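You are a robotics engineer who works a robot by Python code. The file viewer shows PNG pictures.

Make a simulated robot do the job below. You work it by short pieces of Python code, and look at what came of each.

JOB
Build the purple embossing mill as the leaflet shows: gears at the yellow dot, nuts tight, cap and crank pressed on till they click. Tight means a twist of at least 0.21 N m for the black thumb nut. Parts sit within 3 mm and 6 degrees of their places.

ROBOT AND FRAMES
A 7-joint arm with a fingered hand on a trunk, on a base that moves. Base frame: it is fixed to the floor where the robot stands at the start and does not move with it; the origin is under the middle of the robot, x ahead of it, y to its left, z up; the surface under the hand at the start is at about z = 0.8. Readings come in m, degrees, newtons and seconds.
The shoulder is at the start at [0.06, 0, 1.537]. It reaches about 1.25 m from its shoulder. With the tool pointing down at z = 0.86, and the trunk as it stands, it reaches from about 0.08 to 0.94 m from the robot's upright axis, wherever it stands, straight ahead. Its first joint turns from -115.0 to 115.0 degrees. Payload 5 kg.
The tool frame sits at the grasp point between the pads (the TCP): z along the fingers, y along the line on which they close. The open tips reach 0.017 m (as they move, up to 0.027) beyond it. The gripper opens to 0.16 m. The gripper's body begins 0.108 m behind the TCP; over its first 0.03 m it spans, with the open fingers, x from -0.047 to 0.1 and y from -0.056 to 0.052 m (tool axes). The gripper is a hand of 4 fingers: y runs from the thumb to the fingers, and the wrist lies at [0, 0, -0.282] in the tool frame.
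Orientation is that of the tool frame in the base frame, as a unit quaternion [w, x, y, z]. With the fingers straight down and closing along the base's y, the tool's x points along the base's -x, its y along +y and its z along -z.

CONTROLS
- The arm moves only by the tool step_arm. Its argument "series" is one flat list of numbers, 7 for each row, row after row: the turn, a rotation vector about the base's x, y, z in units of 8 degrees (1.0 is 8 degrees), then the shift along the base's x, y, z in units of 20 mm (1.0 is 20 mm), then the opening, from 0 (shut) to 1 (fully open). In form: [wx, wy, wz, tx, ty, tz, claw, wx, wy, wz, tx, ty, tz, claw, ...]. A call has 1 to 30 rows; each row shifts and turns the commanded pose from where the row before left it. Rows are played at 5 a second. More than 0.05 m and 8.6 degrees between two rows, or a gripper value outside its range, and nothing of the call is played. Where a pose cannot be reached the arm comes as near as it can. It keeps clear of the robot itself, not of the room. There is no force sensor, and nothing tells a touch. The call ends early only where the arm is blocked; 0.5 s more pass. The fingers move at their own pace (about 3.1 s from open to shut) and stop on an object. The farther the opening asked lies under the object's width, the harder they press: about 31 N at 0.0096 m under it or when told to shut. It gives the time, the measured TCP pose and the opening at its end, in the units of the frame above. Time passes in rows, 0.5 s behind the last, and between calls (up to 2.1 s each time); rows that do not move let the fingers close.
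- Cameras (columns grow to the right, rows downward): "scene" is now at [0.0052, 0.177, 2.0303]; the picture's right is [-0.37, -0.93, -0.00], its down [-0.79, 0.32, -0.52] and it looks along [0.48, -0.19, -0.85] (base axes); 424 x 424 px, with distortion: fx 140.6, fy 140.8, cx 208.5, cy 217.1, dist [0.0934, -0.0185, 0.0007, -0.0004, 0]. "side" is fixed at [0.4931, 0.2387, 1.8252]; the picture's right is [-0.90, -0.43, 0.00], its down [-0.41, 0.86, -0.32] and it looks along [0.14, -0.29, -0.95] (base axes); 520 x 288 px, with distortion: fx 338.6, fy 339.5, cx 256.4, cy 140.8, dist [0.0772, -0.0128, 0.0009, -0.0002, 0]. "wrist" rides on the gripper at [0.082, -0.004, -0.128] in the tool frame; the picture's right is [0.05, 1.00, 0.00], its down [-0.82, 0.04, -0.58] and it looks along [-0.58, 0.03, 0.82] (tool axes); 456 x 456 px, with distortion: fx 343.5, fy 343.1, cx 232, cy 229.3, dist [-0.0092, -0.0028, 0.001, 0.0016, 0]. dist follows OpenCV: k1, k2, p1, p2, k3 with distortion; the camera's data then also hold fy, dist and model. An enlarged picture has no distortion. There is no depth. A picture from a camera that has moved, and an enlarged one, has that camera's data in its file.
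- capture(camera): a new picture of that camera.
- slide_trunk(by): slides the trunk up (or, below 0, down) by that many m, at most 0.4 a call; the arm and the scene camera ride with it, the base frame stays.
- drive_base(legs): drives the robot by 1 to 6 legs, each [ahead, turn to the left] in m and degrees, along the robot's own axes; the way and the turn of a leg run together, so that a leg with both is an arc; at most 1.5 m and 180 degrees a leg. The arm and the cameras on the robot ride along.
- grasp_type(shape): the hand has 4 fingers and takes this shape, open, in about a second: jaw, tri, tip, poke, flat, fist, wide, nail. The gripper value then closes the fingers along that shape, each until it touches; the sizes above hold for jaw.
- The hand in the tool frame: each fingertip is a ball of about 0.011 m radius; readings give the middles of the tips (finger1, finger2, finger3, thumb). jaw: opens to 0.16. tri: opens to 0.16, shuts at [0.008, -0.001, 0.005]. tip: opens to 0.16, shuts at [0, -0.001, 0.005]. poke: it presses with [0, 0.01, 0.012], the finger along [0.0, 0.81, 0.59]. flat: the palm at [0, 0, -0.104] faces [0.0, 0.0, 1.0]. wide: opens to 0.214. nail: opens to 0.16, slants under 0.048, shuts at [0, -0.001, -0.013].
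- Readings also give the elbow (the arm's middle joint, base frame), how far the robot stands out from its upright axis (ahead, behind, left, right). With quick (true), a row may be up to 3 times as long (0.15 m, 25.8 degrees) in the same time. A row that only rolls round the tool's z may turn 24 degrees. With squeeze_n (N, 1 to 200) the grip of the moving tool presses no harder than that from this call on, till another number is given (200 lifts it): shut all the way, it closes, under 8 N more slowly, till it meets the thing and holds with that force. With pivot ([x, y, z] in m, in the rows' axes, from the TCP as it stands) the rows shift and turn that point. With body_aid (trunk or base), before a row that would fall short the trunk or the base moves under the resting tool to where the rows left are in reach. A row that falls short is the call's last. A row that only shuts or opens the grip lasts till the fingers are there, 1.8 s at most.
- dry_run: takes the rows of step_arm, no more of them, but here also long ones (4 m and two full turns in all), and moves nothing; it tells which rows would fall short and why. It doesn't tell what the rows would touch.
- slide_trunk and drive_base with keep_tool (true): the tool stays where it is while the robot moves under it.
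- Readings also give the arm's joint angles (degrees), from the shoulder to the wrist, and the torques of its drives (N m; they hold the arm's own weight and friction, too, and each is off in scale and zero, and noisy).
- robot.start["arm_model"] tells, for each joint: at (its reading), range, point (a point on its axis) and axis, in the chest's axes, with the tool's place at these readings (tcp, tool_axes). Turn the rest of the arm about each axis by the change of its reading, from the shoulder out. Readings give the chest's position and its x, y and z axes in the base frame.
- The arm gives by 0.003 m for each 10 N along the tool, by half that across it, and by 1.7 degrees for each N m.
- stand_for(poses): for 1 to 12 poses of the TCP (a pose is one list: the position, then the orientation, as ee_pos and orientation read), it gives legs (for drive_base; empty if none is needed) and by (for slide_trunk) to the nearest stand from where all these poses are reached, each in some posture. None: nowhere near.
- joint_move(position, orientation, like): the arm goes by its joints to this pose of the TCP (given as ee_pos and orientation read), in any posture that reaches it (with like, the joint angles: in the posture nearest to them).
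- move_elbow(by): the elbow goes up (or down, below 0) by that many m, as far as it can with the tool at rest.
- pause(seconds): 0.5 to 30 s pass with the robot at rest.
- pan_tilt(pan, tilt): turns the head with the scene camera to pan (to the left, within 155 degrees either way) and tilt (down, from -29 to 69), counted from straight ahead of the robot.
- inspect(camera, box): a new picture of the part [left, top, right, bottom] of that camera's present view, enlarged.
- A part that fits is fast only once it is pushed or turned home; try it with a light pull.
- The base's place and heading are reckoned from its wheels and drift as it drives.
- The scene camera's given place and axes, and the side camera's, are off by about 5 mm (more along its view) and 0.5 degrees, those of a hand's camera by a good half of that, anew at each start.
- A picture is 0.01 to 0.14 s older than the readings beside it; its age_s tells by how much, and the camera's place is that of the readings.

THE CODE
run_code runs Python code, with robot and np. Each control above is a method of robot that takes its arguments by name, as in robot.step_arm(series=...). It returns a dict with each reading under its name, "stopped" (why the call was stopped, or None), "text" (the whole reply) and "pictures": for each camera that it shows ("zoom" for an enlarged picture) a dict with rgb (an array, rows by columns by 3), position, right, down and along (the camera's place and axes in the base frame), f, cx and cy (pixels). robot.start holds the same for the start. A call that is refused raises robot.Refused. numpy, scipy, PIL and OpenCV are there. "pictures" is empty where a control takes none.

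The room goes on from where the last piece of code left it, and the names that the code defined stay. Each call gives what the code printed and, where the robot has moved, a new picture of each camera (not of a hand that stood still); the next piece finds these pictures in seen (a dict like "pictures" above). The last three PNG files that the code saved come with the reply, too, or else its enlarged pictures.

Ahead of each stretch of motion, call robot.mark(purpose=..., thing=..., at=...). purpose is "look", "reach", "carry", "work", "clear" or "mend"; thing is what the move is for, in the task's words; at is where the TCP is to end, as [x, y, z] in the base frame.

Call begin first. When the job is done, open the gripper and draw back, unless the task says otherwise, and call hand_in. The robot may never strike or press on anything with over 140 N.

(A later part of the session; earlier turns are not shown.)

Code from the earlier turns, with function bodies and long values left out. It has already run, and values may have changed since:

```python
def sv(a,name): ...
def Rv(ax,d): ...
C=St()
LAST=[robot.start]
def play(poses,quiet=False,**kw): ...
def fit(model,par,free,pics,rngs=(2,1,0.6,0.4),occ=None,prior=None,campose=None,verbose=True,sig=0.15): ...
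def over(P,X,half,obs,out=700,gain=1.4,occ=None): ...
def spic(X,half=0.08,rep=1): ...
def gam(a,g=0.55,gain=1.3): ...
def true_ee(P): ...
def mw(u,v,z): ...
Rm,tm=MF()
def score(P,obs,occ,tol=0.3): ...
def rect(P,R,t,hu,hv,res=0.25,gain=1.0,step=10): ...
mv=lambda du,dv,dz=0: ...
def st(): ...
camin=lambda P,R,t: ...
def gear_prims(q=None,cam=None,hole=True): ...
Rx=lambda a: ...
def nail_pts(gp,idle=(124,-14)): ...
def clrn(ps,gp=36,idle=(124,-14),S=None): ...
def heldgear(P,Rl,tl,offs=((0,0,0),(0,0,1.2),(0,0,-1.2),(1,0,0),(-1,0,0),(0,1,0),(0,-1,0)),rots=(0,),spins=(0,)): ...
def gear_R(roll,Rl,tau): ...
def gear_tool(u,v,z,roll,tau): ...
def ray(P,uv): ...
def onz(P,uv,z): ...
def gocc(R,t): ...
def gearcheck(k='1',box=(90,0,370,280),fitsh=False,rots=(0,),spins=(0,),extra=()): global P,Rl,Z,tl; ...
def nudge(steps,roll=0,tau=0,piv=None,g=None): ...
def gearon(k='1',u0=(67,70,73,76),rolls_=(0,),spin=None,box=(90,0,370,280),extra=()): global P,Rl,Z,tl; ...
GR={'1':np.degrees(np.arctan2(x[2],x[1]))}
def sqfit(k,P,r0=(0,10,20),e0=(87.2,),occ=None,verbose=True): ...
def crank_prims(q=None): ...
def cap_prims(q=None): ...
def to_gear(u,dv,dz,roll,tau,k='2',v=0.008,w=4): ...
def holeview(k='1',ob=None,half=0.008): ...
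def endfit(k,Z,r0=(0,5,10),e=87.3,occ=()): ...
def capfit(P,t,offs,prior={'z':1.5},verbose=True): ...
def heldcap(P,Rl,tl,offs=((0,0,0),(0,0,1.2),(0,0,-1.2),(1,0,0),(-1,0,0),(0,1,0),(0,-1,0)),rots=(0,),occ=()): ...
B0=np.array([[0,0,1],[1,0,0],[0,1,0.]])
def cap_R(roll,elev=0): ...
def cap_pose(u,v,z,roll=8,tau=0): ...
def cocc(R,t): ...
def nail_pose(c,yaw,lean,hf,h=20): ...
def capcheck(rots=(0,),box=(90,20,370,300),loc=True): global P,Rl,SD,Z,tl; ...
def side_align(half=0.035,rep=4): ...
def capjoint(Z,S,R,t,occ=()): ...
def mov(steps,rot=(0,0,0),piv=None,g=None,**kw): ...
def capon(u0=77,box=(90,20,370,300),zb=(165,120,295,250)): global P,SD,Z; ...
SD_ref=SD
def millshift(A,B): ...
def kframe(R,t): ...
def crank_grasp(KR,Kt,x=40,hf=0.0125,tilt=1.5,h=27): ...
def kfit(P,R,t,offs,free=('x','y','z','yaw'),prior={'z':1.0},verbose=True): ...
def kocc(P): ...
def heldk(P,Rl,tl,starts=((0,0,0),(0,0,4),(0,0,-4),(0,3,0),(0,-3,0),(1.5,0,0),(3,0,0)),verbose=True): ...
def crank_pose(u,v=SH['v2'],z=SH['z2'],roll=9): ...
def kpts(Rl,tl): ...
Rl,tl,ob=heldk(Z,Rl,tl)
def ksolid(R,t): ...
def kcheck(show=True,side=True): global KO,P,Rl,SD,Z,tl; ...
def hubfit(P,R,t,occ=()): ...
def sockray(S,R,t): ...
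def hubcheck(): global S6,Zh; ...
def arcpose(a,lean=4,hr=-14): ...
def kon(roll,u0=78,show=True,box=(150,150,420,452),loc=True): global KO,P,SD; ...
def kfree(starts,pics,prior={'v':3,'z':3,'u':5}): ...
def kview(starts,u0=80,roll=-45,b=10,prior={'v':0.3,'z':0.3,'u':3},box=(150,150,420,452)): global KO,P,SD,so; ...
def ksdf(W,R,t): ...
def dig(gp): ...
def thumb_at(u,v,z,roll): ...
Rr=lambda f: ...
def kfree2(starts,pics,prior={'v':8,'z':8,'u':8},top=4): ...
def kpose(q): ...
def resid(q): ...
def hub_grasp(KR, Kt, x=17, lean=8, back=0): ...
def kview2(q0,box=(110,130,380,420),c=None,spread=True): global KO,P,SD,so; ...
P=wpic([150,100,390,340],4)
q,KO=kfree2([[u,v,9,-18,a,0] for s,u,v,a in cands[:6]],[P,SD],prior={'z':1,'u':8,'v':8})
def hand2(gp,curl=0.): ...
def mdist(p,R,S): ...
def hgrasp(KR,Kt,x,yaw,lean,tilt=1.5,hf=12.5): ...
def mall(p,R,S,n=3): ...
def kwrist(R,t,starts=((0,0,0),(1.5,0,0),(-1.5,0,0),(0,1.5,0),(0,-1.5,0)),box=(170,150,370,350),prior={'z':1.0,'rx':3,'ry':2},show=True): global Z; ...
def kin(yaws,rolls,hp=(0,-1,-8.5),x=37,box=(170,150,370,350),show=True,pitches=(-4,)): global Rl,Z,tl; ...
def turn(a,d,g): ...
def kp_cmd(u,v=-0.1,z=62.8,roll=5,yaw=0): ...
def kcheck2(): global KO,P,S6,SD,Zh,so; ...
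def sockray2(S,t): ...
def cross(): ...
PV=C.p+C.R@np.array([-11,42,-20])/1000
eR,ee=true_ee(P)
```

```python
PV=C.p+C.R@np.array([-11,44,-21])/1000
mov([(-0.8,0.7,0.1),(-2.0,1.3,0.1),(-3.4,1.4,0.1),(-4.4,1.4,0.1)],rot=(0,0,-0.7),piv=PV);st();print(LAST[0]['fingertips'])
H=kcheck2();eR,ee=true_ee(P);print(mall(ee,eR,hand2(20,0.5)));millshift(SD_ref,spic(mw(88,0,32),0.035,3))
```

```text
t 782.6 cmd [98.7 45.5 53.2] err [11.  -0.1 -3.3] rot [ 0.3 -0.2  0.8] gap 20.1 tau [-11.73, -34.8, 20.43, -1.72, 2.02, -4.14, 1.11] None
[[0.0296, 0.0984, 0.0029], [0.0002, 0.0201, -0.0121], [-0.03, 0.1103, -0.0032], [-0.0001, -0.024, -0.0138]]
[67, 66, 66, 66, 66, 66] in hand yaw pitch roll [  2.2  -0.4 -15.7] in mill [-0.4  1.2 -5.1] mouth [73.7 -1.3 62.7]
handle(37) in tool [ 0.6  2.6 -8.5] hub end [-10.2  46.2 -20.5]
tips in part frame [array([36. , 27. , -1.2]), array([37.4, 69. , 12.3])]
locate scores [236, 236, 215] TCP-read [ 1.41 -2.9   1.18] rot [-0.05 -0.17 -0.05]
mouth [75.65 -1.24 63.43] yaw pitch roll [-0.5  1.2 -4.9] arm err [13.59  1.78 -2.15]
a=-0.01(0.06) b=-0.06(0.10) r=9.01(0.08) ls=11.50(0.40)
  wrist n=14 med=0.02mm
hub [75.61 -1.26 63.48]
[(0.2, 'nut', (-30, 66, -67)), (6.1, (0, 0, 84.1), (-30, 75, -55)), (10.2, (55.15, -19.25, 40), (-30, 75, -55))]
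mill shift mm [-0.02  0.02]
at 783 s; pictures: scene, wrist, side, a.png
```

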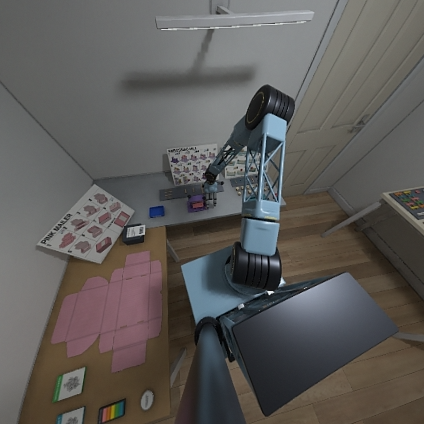

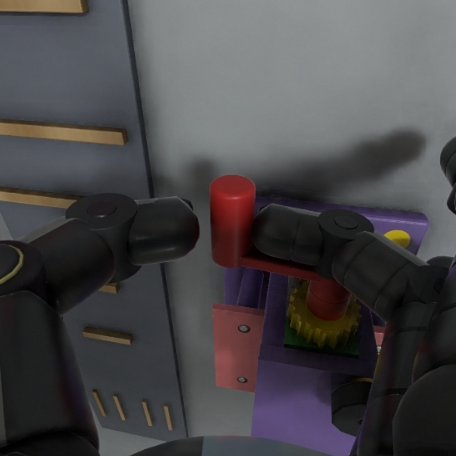

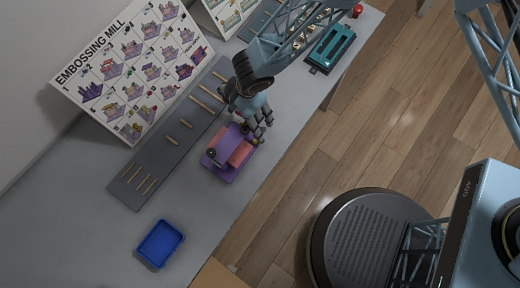

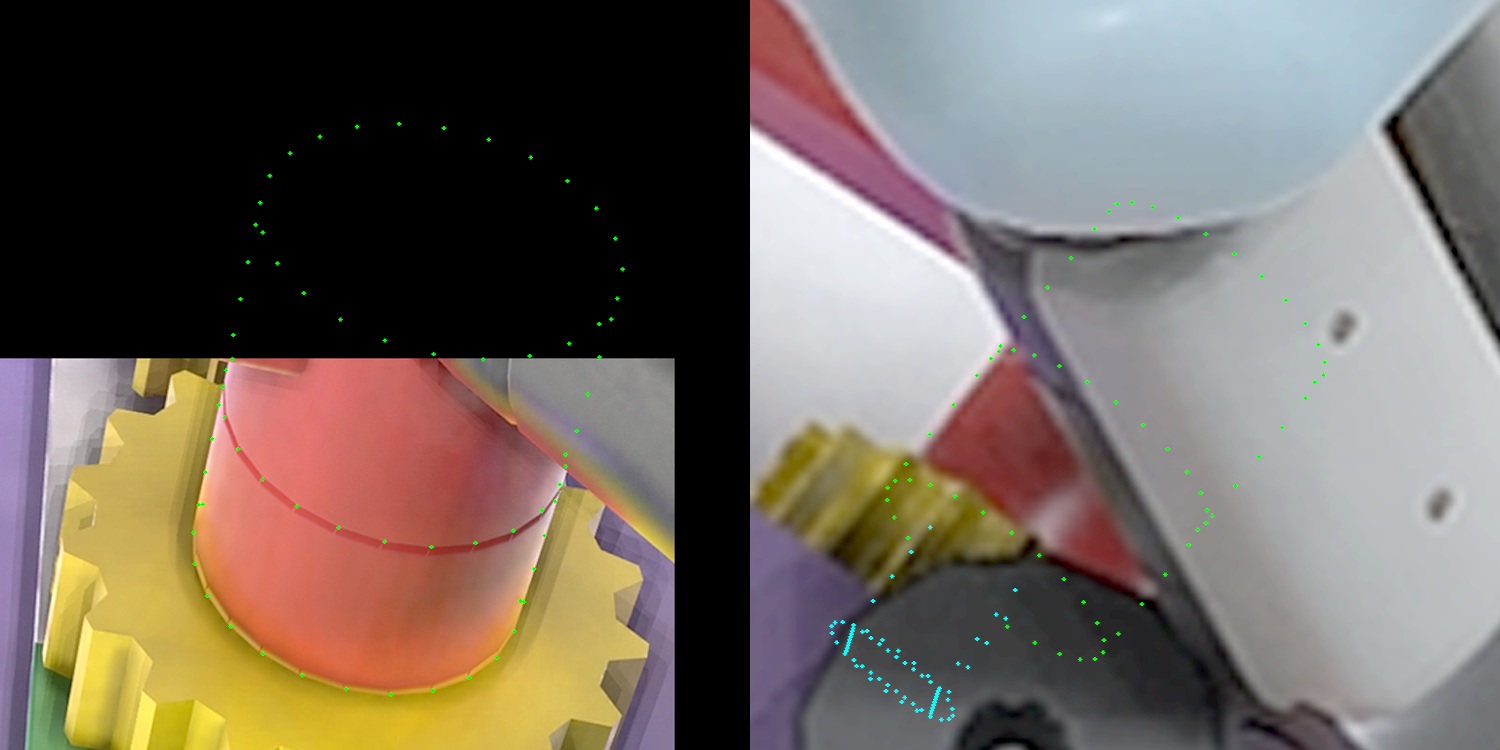

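```python
robot.mark(purpose='work',thing='red crank (light pull to check the click)',at=[float(x) for x in C.p+mv(14,-1,0)])
p0,R0=C.p.copy(),C.R.copy()
play([(p0+mv(3,-0.4,0),R0,0.13),(p0+mv(6,-0.8,0),R0,0.13),(p0+mv(8,-1.0,0),R0,0.0),(p0+mv(8.6,-1.0,0),R0,0.0),(p0+mv(9.2,-1.0,0),R0,0.0),(p0+mv(10.2,-1.0,0),R0,0.0),(p0+mv(11,-1.0,0),R0,0.0)],quiet=True,squeeze_n=8);st();print(LAST[0]['fingertips'])
H=kcheck2()
def gear2(r0=-8,u0=65.6):
    res=[];R,t=KO[0][:2];oc=ksolid(R,t)+kocc(P)
    for a in np.arange(-9,9.1,3):
        Rg=Rm@Rx(GR['2']+a)@B0;tg=mw(u0,0,62.9);pr=gear_prims(cam=camin(P,Rg,tg),hole=False)
        m=lambda q:[(Rv(Rm[:,0],q['r'])@Rg,mw(q['u'],q['v'],62.9),pr)]
        q=fit(m,dict(u=u0,v=0,r=0),['u','v','r'],[P],rngs=(1.5,0.8,0.5,0.3),occ=oc,verbose=False);res.append((score(P,m(q),oc),a+q['r'],q,m(q)))
    res.sort(key=lambda x:-x[0]);print('gear2',[(round(s),round(float(a),1),round(float(q['u']),2),round(float(q['v']),2)) for s,a,q,_ in res[:3]]);return res[0]
g2=gear2();print(GR);Ppre=P
def hubu():
    R,t=KO[0][:2];th=H[0][1];d=(th-P.p)/np.linalg.norm(th-P.p);X=th+d*((mw(0,0,62.9)[2]-th[2])/d[2]);print('hub at z 62.9:',np.round(Rm.T@(X-tm)*1000,2))
hubu()
```

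```text
t 784.5 cmd [109.7  44.5  53.2] err [ 3.6 -0.4 -2.3] rot [ 0.3  0.  -0.2] gap 12.6 tau [-0.76, -38.42, 8.33, -7.85, 0.28, -0.75, 0.49] None
[[0.0297, 0.1056, 0.0002], [0.0001, 0.0176, -0.0121], [-0.0297, 0.1084, -0.0012], [0.0007, -0.019, -0.014]]
[59, 59, 59, 59, 59, 58] in hand yaw pitch roll [  3.   -0.2 -15.8] in mill [-0.5  1.3 -5.4] mouth [73.4 -1.6 63.4]
handle(37) in tool [-1.3  0.1 -8. ] hub end [-11.3  43.8 -20.2]
tips in part frame [array([37.5, 26.8, -0.9]), array([40. , 61.5, 10.9])]
locate scores [240, 240, 240] TCP-read [ 0.51 -1.13 -0.28] rot [-0.05 -0.28  0.04]
mouth [75.87 -1.07 63.32] yaw pitch roll [-0.5  1.3 -5.1] arm err [ 4.58  0.27 -2.62]
a=-0.03(0.06) b=-0.04(0.09) r=9.01(0.07) ls=11.50(0.40)
  wrist n=14 med=0.02mm
hub [75.85 -1.1  63.35]
gear2 [(98, -6.7, 66.0, -0.87), (98, -6.7, 66.0, -0.87), (98, -6.7, 66.0, -0.87)]
{'1': np.float64(89.47766726653578), '2': np.float64(87.59531510067235)}
hub at z 62.9: [75.37 -1.18 62.92]
at 785 s; pictures: scene, wrist, side, a.png
```

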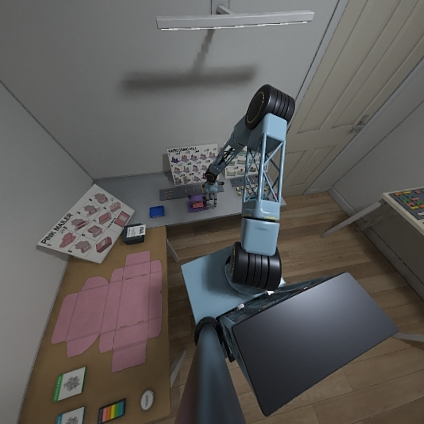

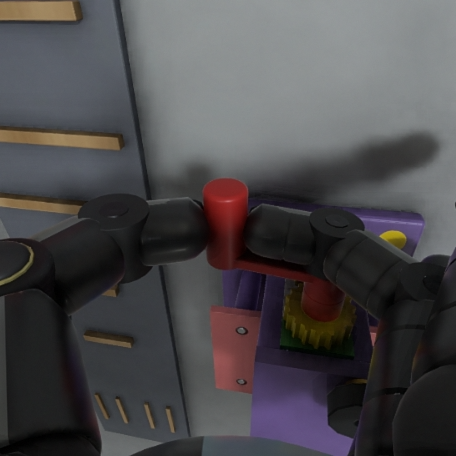

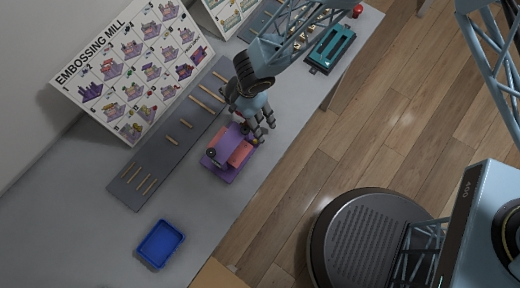

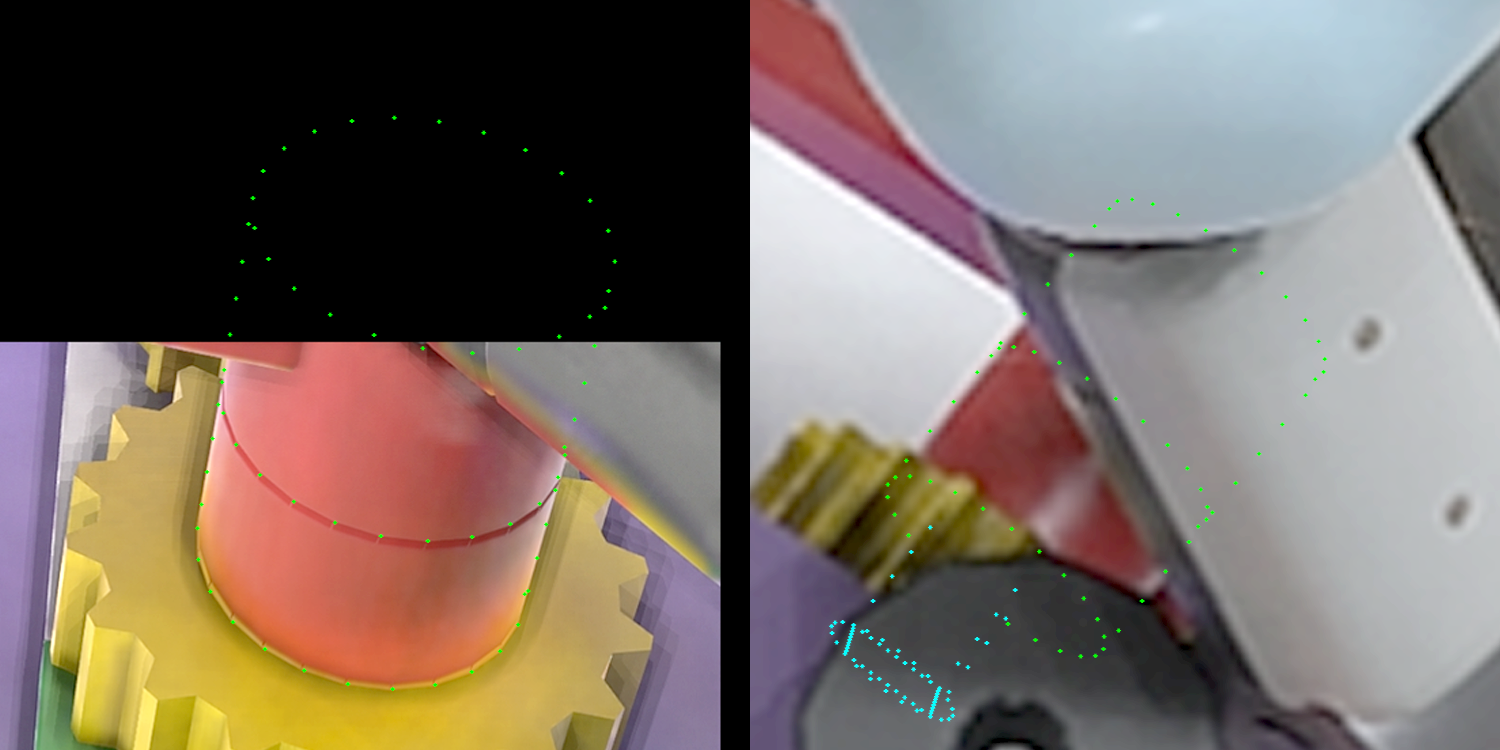

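```python
mov([(1.6,0.2,0),(3.4,0.4,0),(5.2,0.5,0)]);st();print(LAST[0]['fingertips'])
H=kcheck2();g2=gear2();hubu()
```

```text
t 785.5 cmd [114.9  45.   53.2] err [-0.9 -0.8 -3.5] rot [ 0.3  0.  -0.2] gap 12.6 tau [2.18, -39.62, 4.2, -8.87, -0.22, 0.17, 0.36] None
[[0.0304, 0.0961, 0.004], [0.0001, 0.0176, -0.0121], [-0.0297, 0.0971, 0.0031], [0.0007, -0.019, -0.014]]
[61, 61, 61, 60, 60, 60] in hand yaw pitch roll [  3.   -0.7 -15.9] in mill [-0.7  0.8 -5.4] mouth [74.4 -1.5 63.7]
handle(37) in tool [-1.7  0.4 -8.2] hub end [-11.8  44.2 -20.4]
tips in part frame [array([37.9, 27.3, -1. ]), array([40.4, 61.9, 10.8])]
locate scores [244, 244, 244] TCP-read [ 0.34 -2.83  1.03] rot [-0.13 -0.19  0.02]
mouth [77.74 -1.05 63.26] yaw pitch roll [-0.7  0.8 -5.2] arm err [ 1.87  0.03 -2.5 ]
a=-0.04(0.06) b=-0.07(0.09) r=9.02(0.07) ls=11.50(0.40)
  wrist n=14 med=0.02mm
hub [77.7  -1.09 63.31]
gear2 [(62, 3.5, 66.02, 1.22), (58, -1.4, 66.94, 0.13), (54, 3.8, 66.09, 1.06)]
hub at z 62.9: [77.26 -1.16 62.92]
at 786 s; pictures: scene, wrist, side, a.png
```

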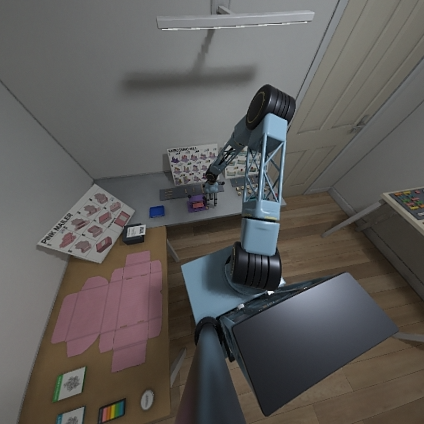

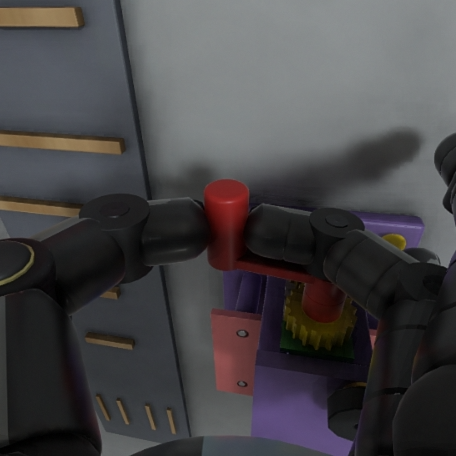

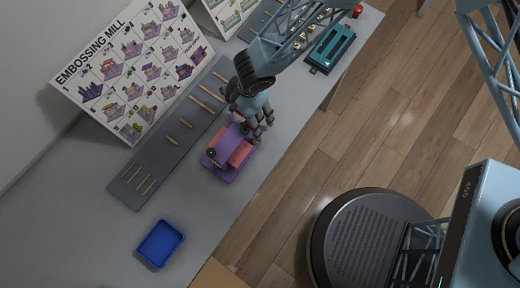

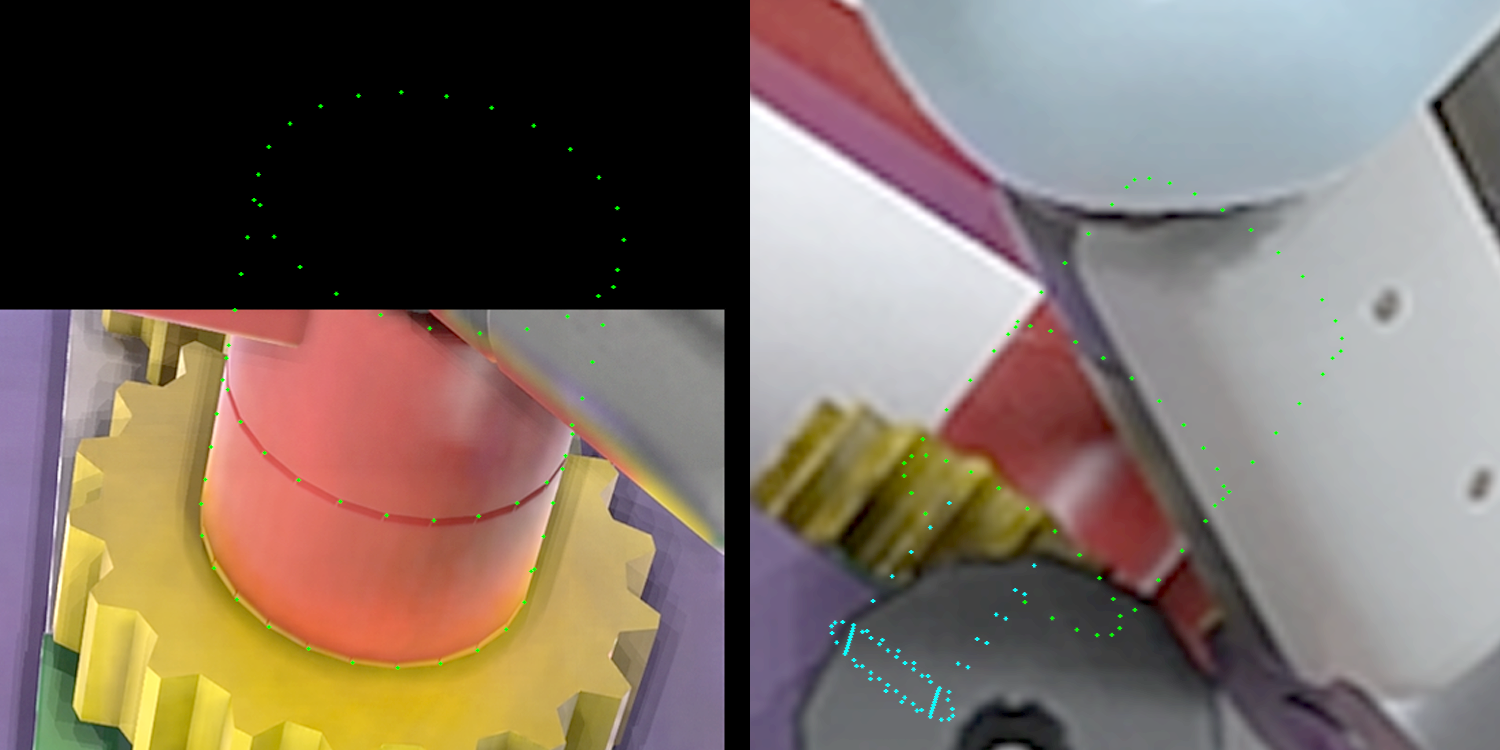

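```python
g2=gear2(u0=67.8);Ppull2=P
A=rect(Ppre,Rm@B0,mw(75.4,-1,63),24,24,0.065,1.6,5);B=rect(P,Rm@B0,mw(77.3,-1,63),24,24,0.065,1.6,5)
sv(np.hstack([gam(A,0.8),gam(B,0.8)]),'a.png')
```

```text
gear2 [(102, -6.8, 67.79, -0.85), (102, -6.8, 67.79, -0.85), (102, -6.8, 67.79, -0.85)]
at 786 s; pictures: a.png
```

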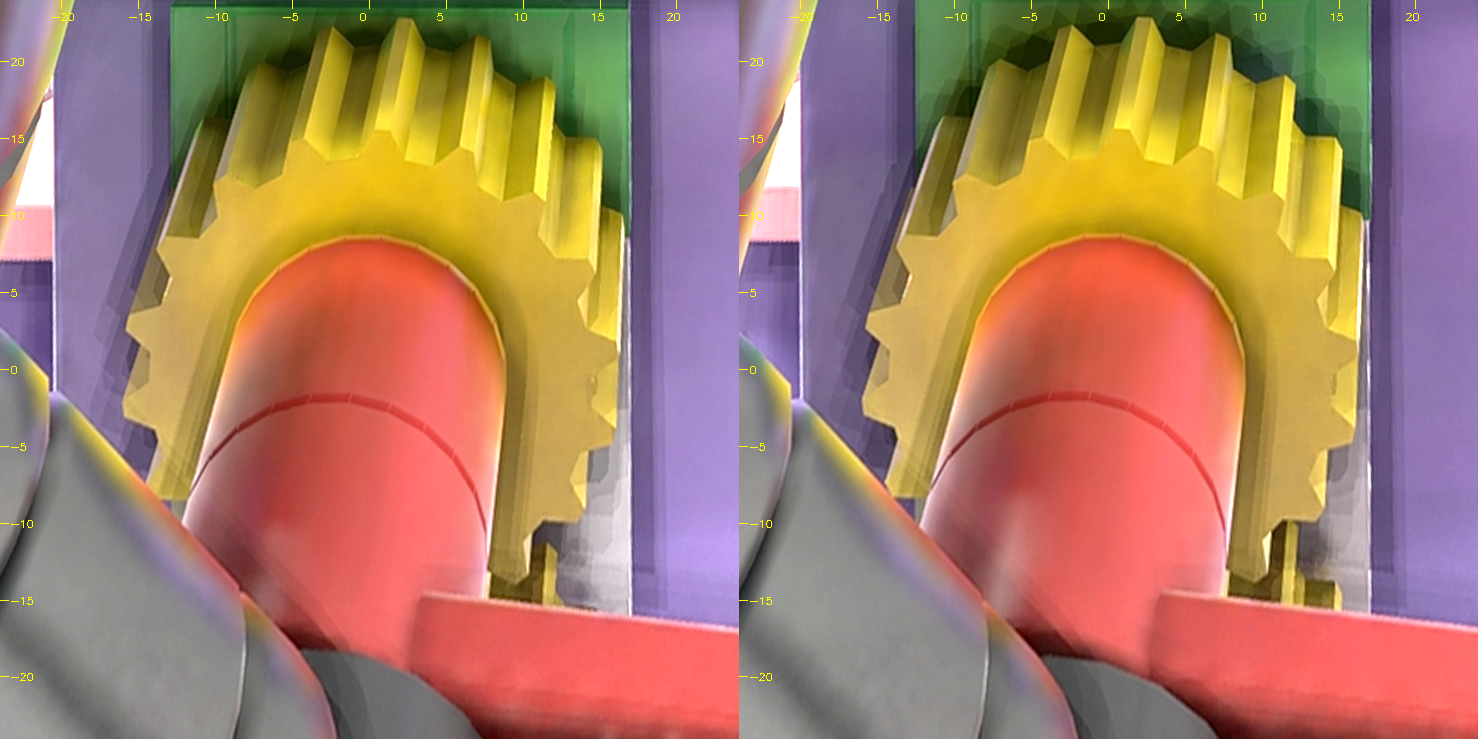

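```python
robot.mark(purpose='work',thing='red crank (turn it to hang down as the leaflet shows)',at=[float(x) for x in mw(112,-4,12)])
p0,R0=C.p.copy(),C.R.copy();AX=p0+R0@tl/1000
def rig(a,d): Q=Rv(Rm[:,0],a);return AX+Q@(p0-AX)+mv(*d),Q@R0,0
play([rig(0,(-1.8,0.3,0)),rig(-2,(-3.2,0.6,0)),rig(-7,(-3.4,0.8,0)),rig(-13,(-3.4,0.8,0)),rig(-18,(-3.4,0.8,0)),rig(-20,(-3.4,0.8,0))],quiet=True);st();print(LAST[0]['fingertips'])
H=kcheck2();hubu()
GR['2']=87.6-6.8-20;g2=gear2(u0=66.9)
A=rect(Ppull2,Rm@B0,mw(77.3,-1,50),26,36,0.1,1.6,5);B=rect(P,Rm@B0,mw(76.4,-0.3,50),26,36,0.1,1.6,5)
sv(np.hstack([gam(A,0.8),gam(B,0.8)]),'b.png')
```

```text
t 787.2 cmd [111.5  38.8  38.1] err [ 0.9  0.2 -2.3] rot [ 0.4 -0.2 -0. ] gap 12.6 tau [-1.04, -41.77, 10.88, -8.21, 0.55, -0.04, 0.45] None
[[0.0294, 0.0954, 0.0045], [0.0001, 0.0176, -0.0121], [-0.0296, 0.0949, 0.0054], [0.0007, -0.019, -0.014]]
[57, 57, 57, 57, 57, 57] in hand yaw pitch roll [  3.2  -1.1 -15.6] in mill [ -0.5   0.4 -25. ] mouth [73.7 -0.2 62.7]
handle(37) in tool [-1.3  0.3 -8.3] hub end [-11.4  44.2 -20.2]
tips in part frame [array([37.5, 27.2, -1. ]), array([40.2, 61.8, 10.6])]
locate scores [299, 299, 298] TCP-read [-0.02 -2.78  0.38] rot [-0.17 -0.09  0.05]
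mouth [76.72  0.15 63.49] yaw pitch roll [ -0.5   0.2 -24.9] arm err [ 3.65  0.7  -1.9 ]
a=-0.01(0.07) b=-0.09(0.09) r=9.03(0.07) ls=11.50(0.40)
  wrist n=14 med=0.02mm
hub [76.68  0.12 63.56]
hub at z 62.9: [75.87 -0.26 62.92]
gear2 [(103, 0.6, 66.55, 0.25), (102, 0.6, 66.55, 0.25), (102, 0.6, 66.56, 0.25)]
at 787 s; pictures: scene, wrist, side, a.png, b.png
```

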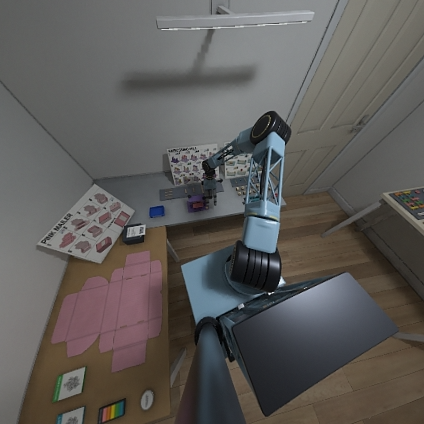

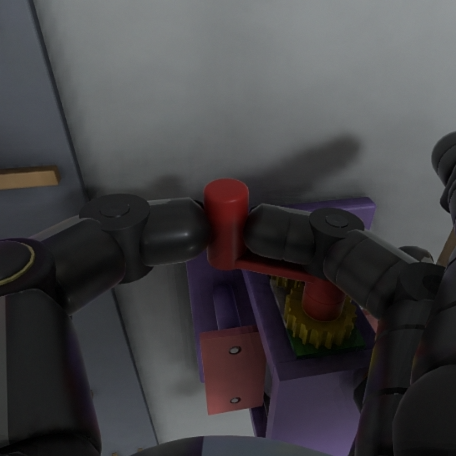

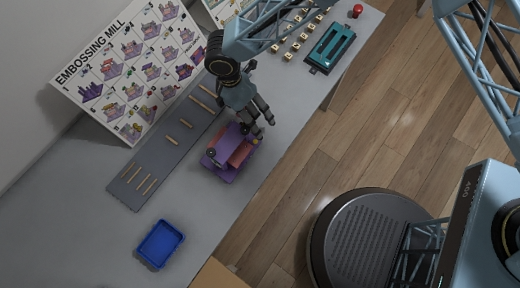

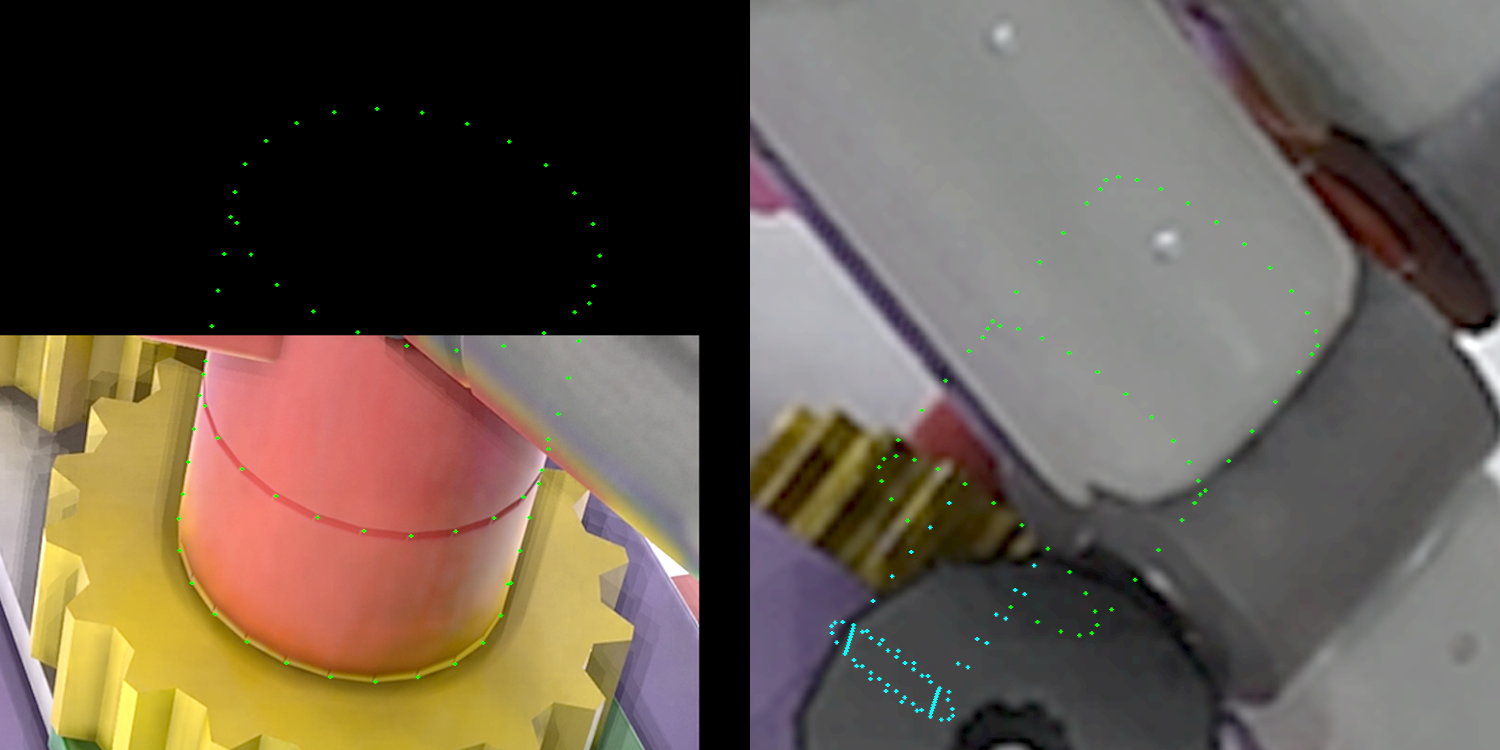

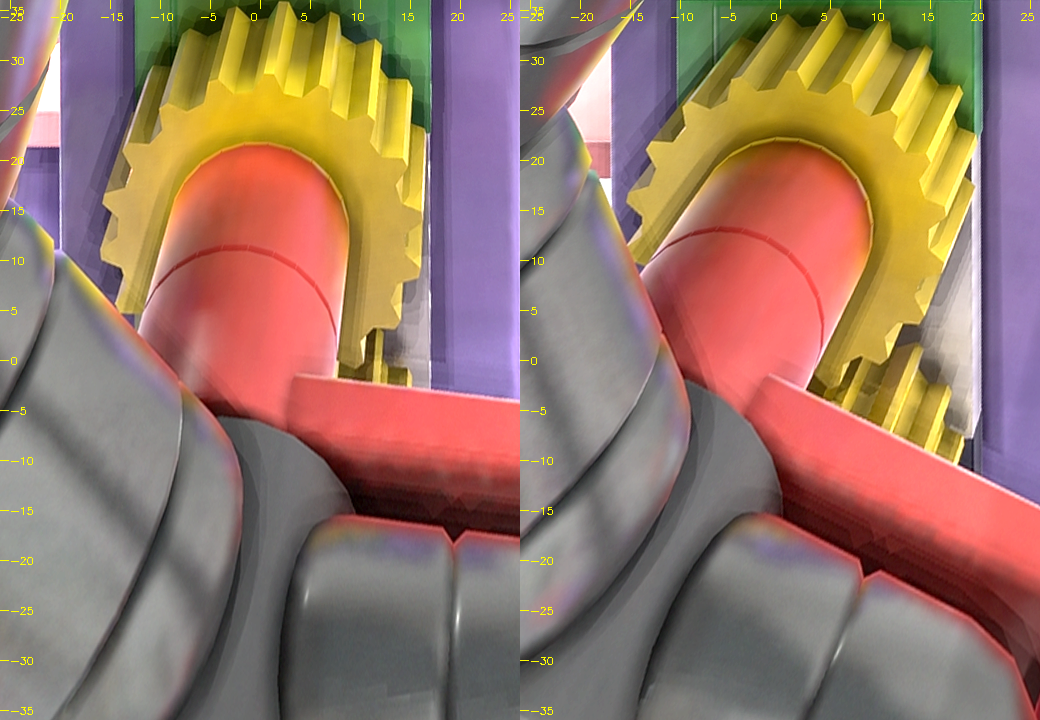

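```python
play([rig(-23,(-3.1,0.8,-0.1)),rig(-28,(-2.9,0.8,-0.3)),rig(-30,(-2.8,0.8,-0.3))],quiet=True);st();print(LAST[0]['fingertips'])
H=kcheck2();hubu()
GR['2']=87.6-6.8-30;g2=gear2(u0=66.7);sv(gam(over(P,mw(76,0,60),0.035,g2[3],900,1.3,occ=ksolid(*KO[0][:2])),0.8),'a.png')
```

```text
t 788.1 cmd [112.1  33.4  31.5] err [ 1.3 -1.2 -1.8] rot [ 0.2 -0.  -0.3] gap 12.6 tau [0.63, -44.39, 11.87, -7.32, 0.79, 0.21, 0.48] None
[[0.0294, 0.0954, 0.0045], [0.0001, 0.0176, -0.0121], [-0.0296, 0.0949, 0.0054], [0.0007, -0.019, -0.014]]
[59, 59, 59, 59, 59, 59] in hand yaw pitch roll [  3.2  -1.3 -15.7] in mill [ -0.4  -0.1 -35.1] mouth [73.7 -0.6 62.6]
handle(37) in tool [-1.3  0.3 -8.4] hub end [-11.4  44.2 -20.2]
tips in part frame [array([37.5, 27.2, -1.1]), array([40.2, 61.8, 10.5])]
locate scores [296, 295, 294] TCP-read [ 1.45 -2.21 -0.09] rot [-0.09  0.01  0.19]
mouth [76.89 -0.01 63.25] yaw pitch roll [ -0.3  -0.1 -35.1] arm err [ 3.22  0.61 -1.91]
a=0.10(0.07) b=-0.23(0.08) r=9.04(0.07) ls=11.50(0.40)
  wrist n=14 med=0.01mm
hub [76.73  0.02 63.44]
hub at z 62.9: [75.99 -0.42 62.92]
gear2 [(104, 0.3, 66.74, 0.15), (104, 0.3, 66.73, 0.15), (104, 0.3, 66.73, 0.15)]
at 788 s; pictures: scene, wrist, side, a.png
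```

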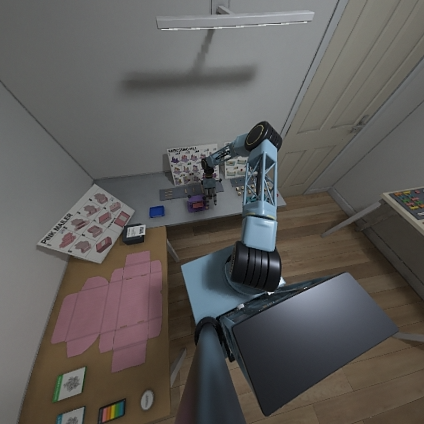

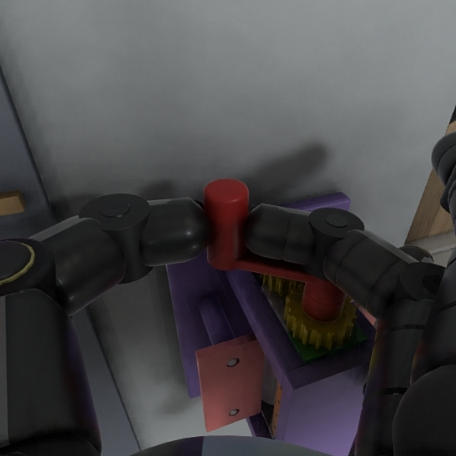

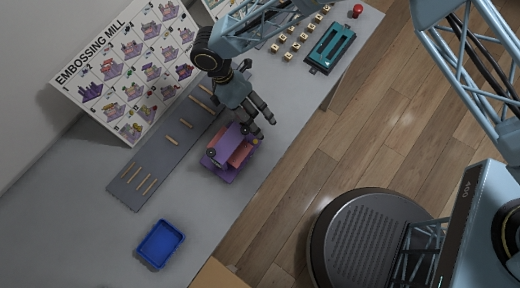

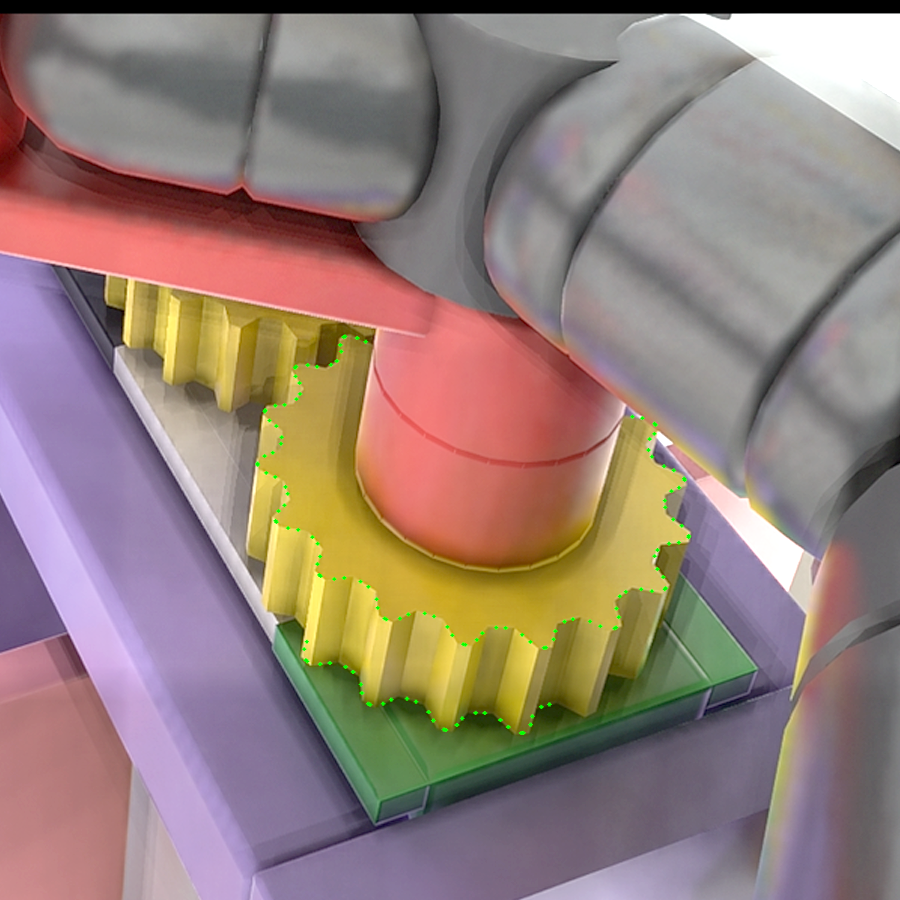

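```python
p0,R0=C.p.copy(),C.R.copy();hp0=p0+R0@np.array([0,0.3,-8.4])/1000;th0=np.radians(-35.1)
def guide(a,du=2.5,slack=2.6,hr=0,g=0.13):
    th=np.radians(a);R=Rv(Rm[:,0],hr)@R0;c=hp0+mv(du,44.9*(np.cos(th)-np.cos(th0)),44.9*(np.sin(th)-np.sin(th0)))
    return c-R@np.array([0,0.3-slack,-8.4])/1000,R,g
play([guide(-35.5,0.2,0.2,0,0.13),guide(-37,1.2,1.2,0,0.13),guide(-41,2.2,2.2,1,0.13),guide(-45,2.5,2.6,2,0.13)],quiet=True);st();print(LAST[0]['fingertips'])
q=kview([(76.5,0,63.0,r,0,0) for r in(-38,-45,-52,-60,-70,-80,-90)],u0=76.5,roll=-45,b=0)
```

```text
t 790.2 cmd [114.4  26.2  26.2] err [ 2.5 -0.6 -2.6] rot [ 0.3  0.1 -0.3] gap 19.5 tau [1.22, -43.44, 11.01, -7.59, 0.53, 0.95, 0.17] None
[[0.0303, 0.099, 0.0023], [0.0003, 0.0205, -0.0111], [-0.0297, 0.1013, 0.002], [0.0006, -0.023, -0.0131]]
locate scores [284, 284, 281] TCP-read [ 1.72 -1.62  0.  ] rot [ 0.05 -0.05  0.24]
85 {'u': 76.92, 'v': -0.86, 'z': 63.29, 'r': -40.21, 'a': -0.42, 'b': -0.44}
85 {'u': 76.92, 'v': -0.8, 'z': 63.36, 'r': -40.21, 'a': -0.61, 'b': 0.02}
83 {'u': 76.55, 'v': -0.69, 'z': 63.55, 'r': -40.4, 'a': -1.27, 'b': 1.94}
46 {'u': 77.4, 'v': -0.45, 'z': 63.51, 'r': -76.67, 'a': -1.82, 'b': -0.47}
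tips in part frame [array([40.3, 24.5, -9.6]), array([43. , 63.9,  8.9])]
arm err [ 3.81  1.37 -2.58]
at 790 s; pictures: scene, wrist, side, a.png
```

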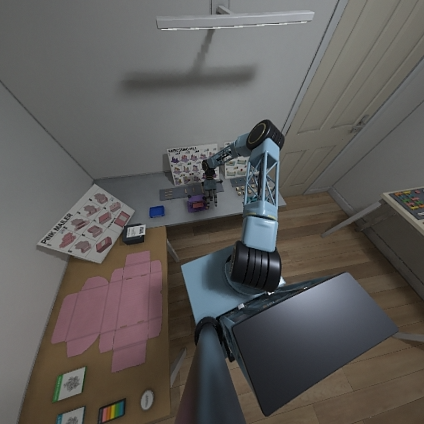

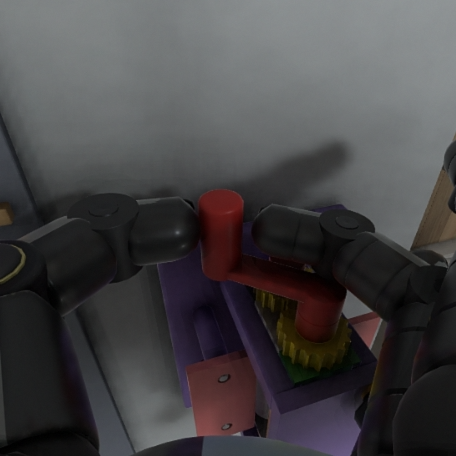

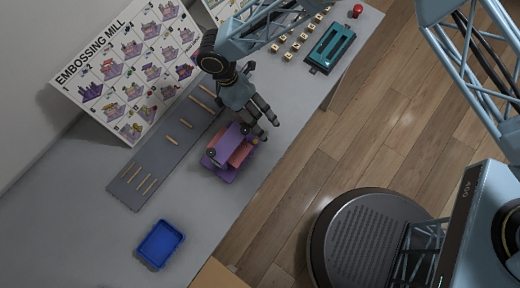

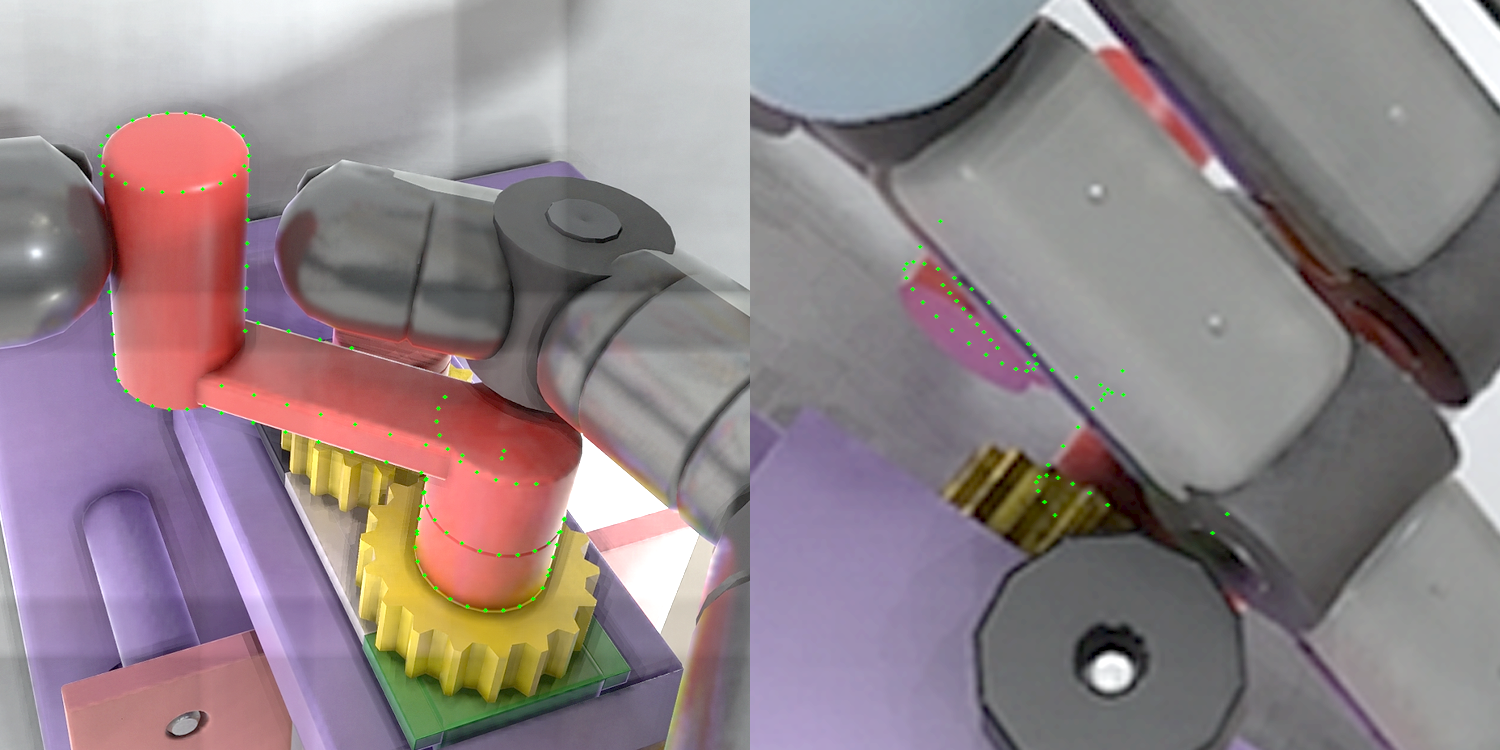

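```python
eR,ee=true_ee(P);ERR=ee-C.p;TB=np.array([0.3,-23.3,-13.5]);p0,R0=C.p.copy(),C.R.copy()
tb0=Rm.T@(ee+eR@TB/1000-tm)*1000;print('thumb',np.round(tb0,1))
def push(a,phi,hr,rad=21.7):
    th,ph=np.radians(a),np.radians(phi);R=Rv(Rm[:,0],hr)@R0
    return mw(tb0[0],-0.4+44.9*np.cos(th)+rad*np.cos(ph),62.9+44.9*np.sin(th)+rad*np.sin(ph))-ERR-R@TB/1000,R,0.13
ps=[push(*x) for x in((-41.5,-5,2),(-45,7,5),(-52,15,8),(-60,18,10),(-69,17,11),(-77,14,11),(-83,11,11),(-86,10,11))]
for p,R,g in ps:print(np.round(Rm.T@(p-tm)*1000,1),mdist(p+ERR,R,hand2(20,1))[:2])
play(ps,quiet=True);st();print(LAST[0]['fingertips'])
q=kview([(76.5,0,63.0,r,0,0) for r in(-75,-80,-85,-90)],u0=76.5,roll=-85,b=0,box=(120,150,390,452))
```

```text
thumb [120.3  53.8  29.5]
[114.5  27.5  27. ] (3.0, 'nut')
[114.5  25.9  28.2] (3.5, 'nut')
[114.5  21.7  26.2] (3.6, 'nut')
[114.5  16.5  23. ] (4.0, 'nut')
[114.5  10.5  19.1] (5.4, 'nut')
[114.5   4.8  16.2] (6.0, 'nut')
[114.5   0.4  14.3] (6.7, 'nut')
[114.5  -1.9  13.7] (7.3, 'nut')
t 792.1 cmd [114.5  -1.9  13.7] err [ 1.1 -1.4 -2.5] rot [ 0.  -0.  -0.2] gap 19.5 tau [0.49, -39.98, 9.2, -6.05, 0.13, 0.27, 0.25] None
[[0.0298, 0.116, -0.0078], [0.0003, 0.0205, -0.0111], [-0.03, 0.1161, -0.0073], [0.0006, -0.023, -0.0131]]
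locate scores [282, 282, 281] TCP-read [ 1.43 -2.04 -0.05] rot [-0.04 -0.08  0.01]
103 {'u': 75.79, 'v': 0.12, 'z': 63.03, 'r': -87.61, 'a': -0.32, 'b': -0.09}
103 {'u': 75.78, 'v': 0.12, 'z': 63.02, 'r': -87.61, 'a': -0.32, 'b': -0.08}
78 {'u': 76.25, 'v': 0.1, 'z': 63.17, 'r': -86.48, 'a': -0.16, 'b': -0.29}
64 {'u': 76.95, 'v': 0.13, 'z': 63.37, 'r': -78.63, 'a': -0.15, 'b': -0.81}
tips in part frame [array([ 40.8,  37.7, -22.1]), array([43.7, 42.4, 21.1])]
arm err [ 2.86  0.4  -2.52]
at 792 s; pictures: scene, wrist, side, a.png
```

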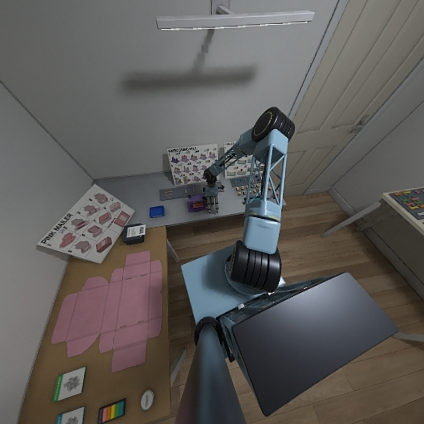

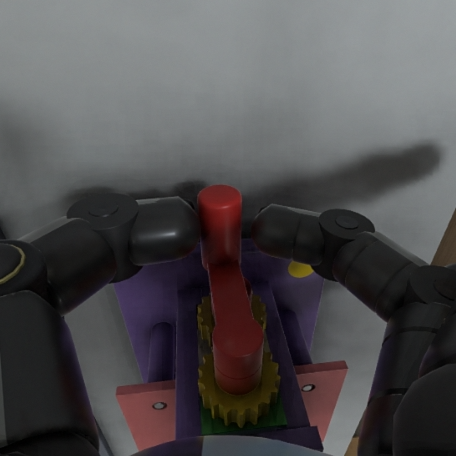

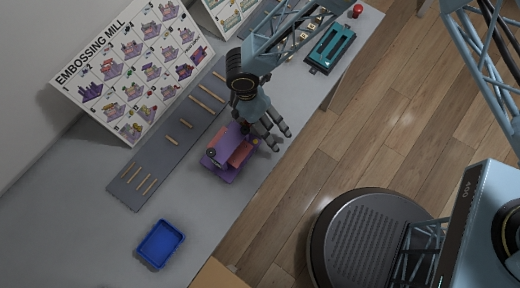

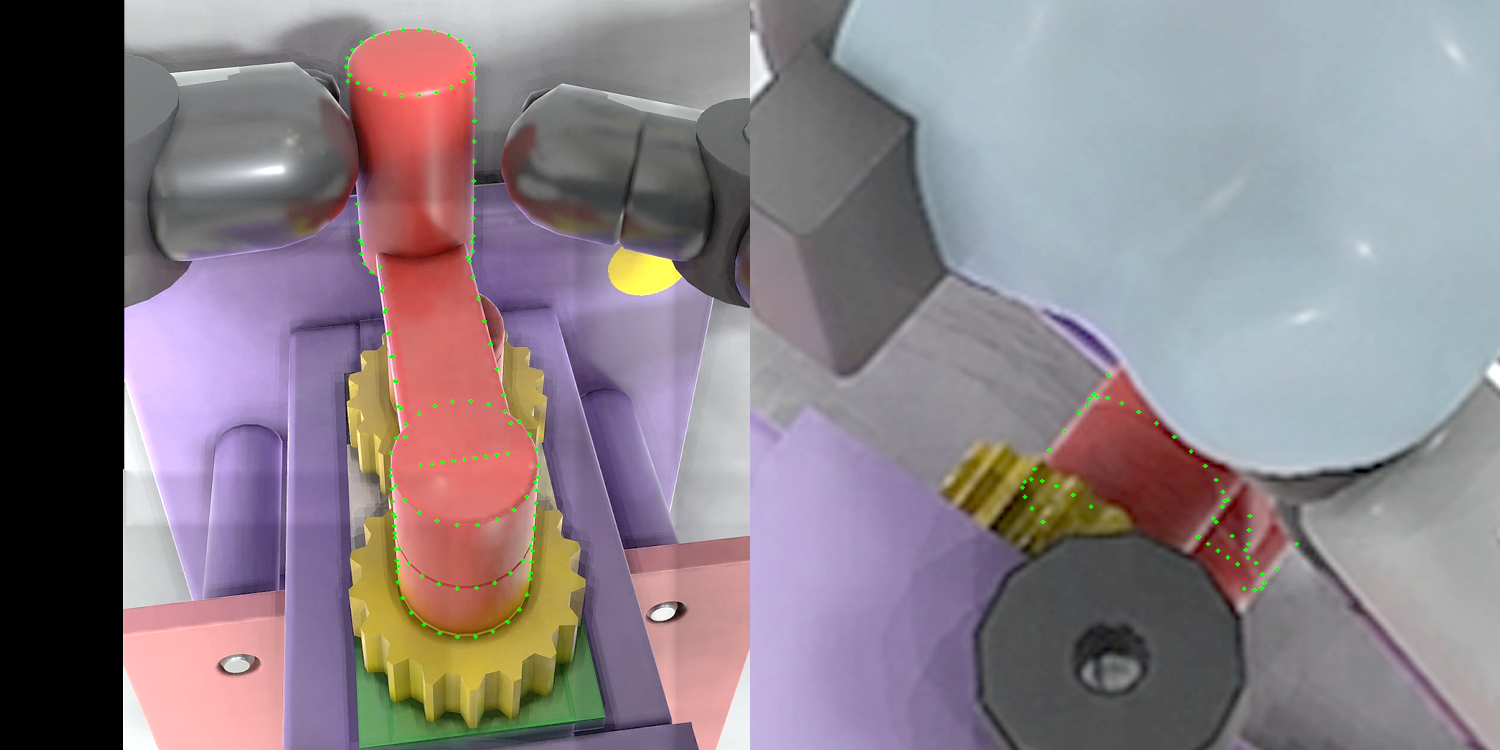

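```python
p0,R0=C.p.copy(),C.R.copy()
play([(p0+mv(0,-1.0,0),R0,0.13),(p0+mv(0,-1.7,0),R0,0.13)],quiet=True);st()
q=kview([(76,0,63.0,r,0,0) for r in(-87,-90,-93)],u0=76,roll=-90,b=0,box=(120,150,390,452))
```

```text
t 793.0 cmd [114.5  -3.6  13.7] err [ 2.  -1.2 -2.6] rot [ 0.  -0.  -0.2] gap 19.5 tau [0.35, -40.66, 8.82, -6.45, 0.3, 0.28, 0.22] None
locate scores [273, 272, 257] TCP-read [ 2.07 -1.99 -0.26] rot [-0.03 -0.07 -0.05]
106 {'u': 75.75, 'v': 0.04, 'z': 62.96, 'r': -89.87, 'a': -0.16, 'b': 0.0}
106 {'u': 75.75, 'v': 0.04, 'z': 62.96, 'r': -89.87, 'a': -0.16, 'b': -0.01}
105 {'u': 75.82, 'v': 0.05, 'z': 63.0, 'r': -89.89, 'a': -0.15, 'b': 0.11}
tips in part frame [array([ 41.5,  38.8, -21.6]), array([44.6, 41.7, 21.8])]
arm err [ 3.58  1.14 -2.82]
at 793 s; pictures: scene, wrist, side, a.png
```

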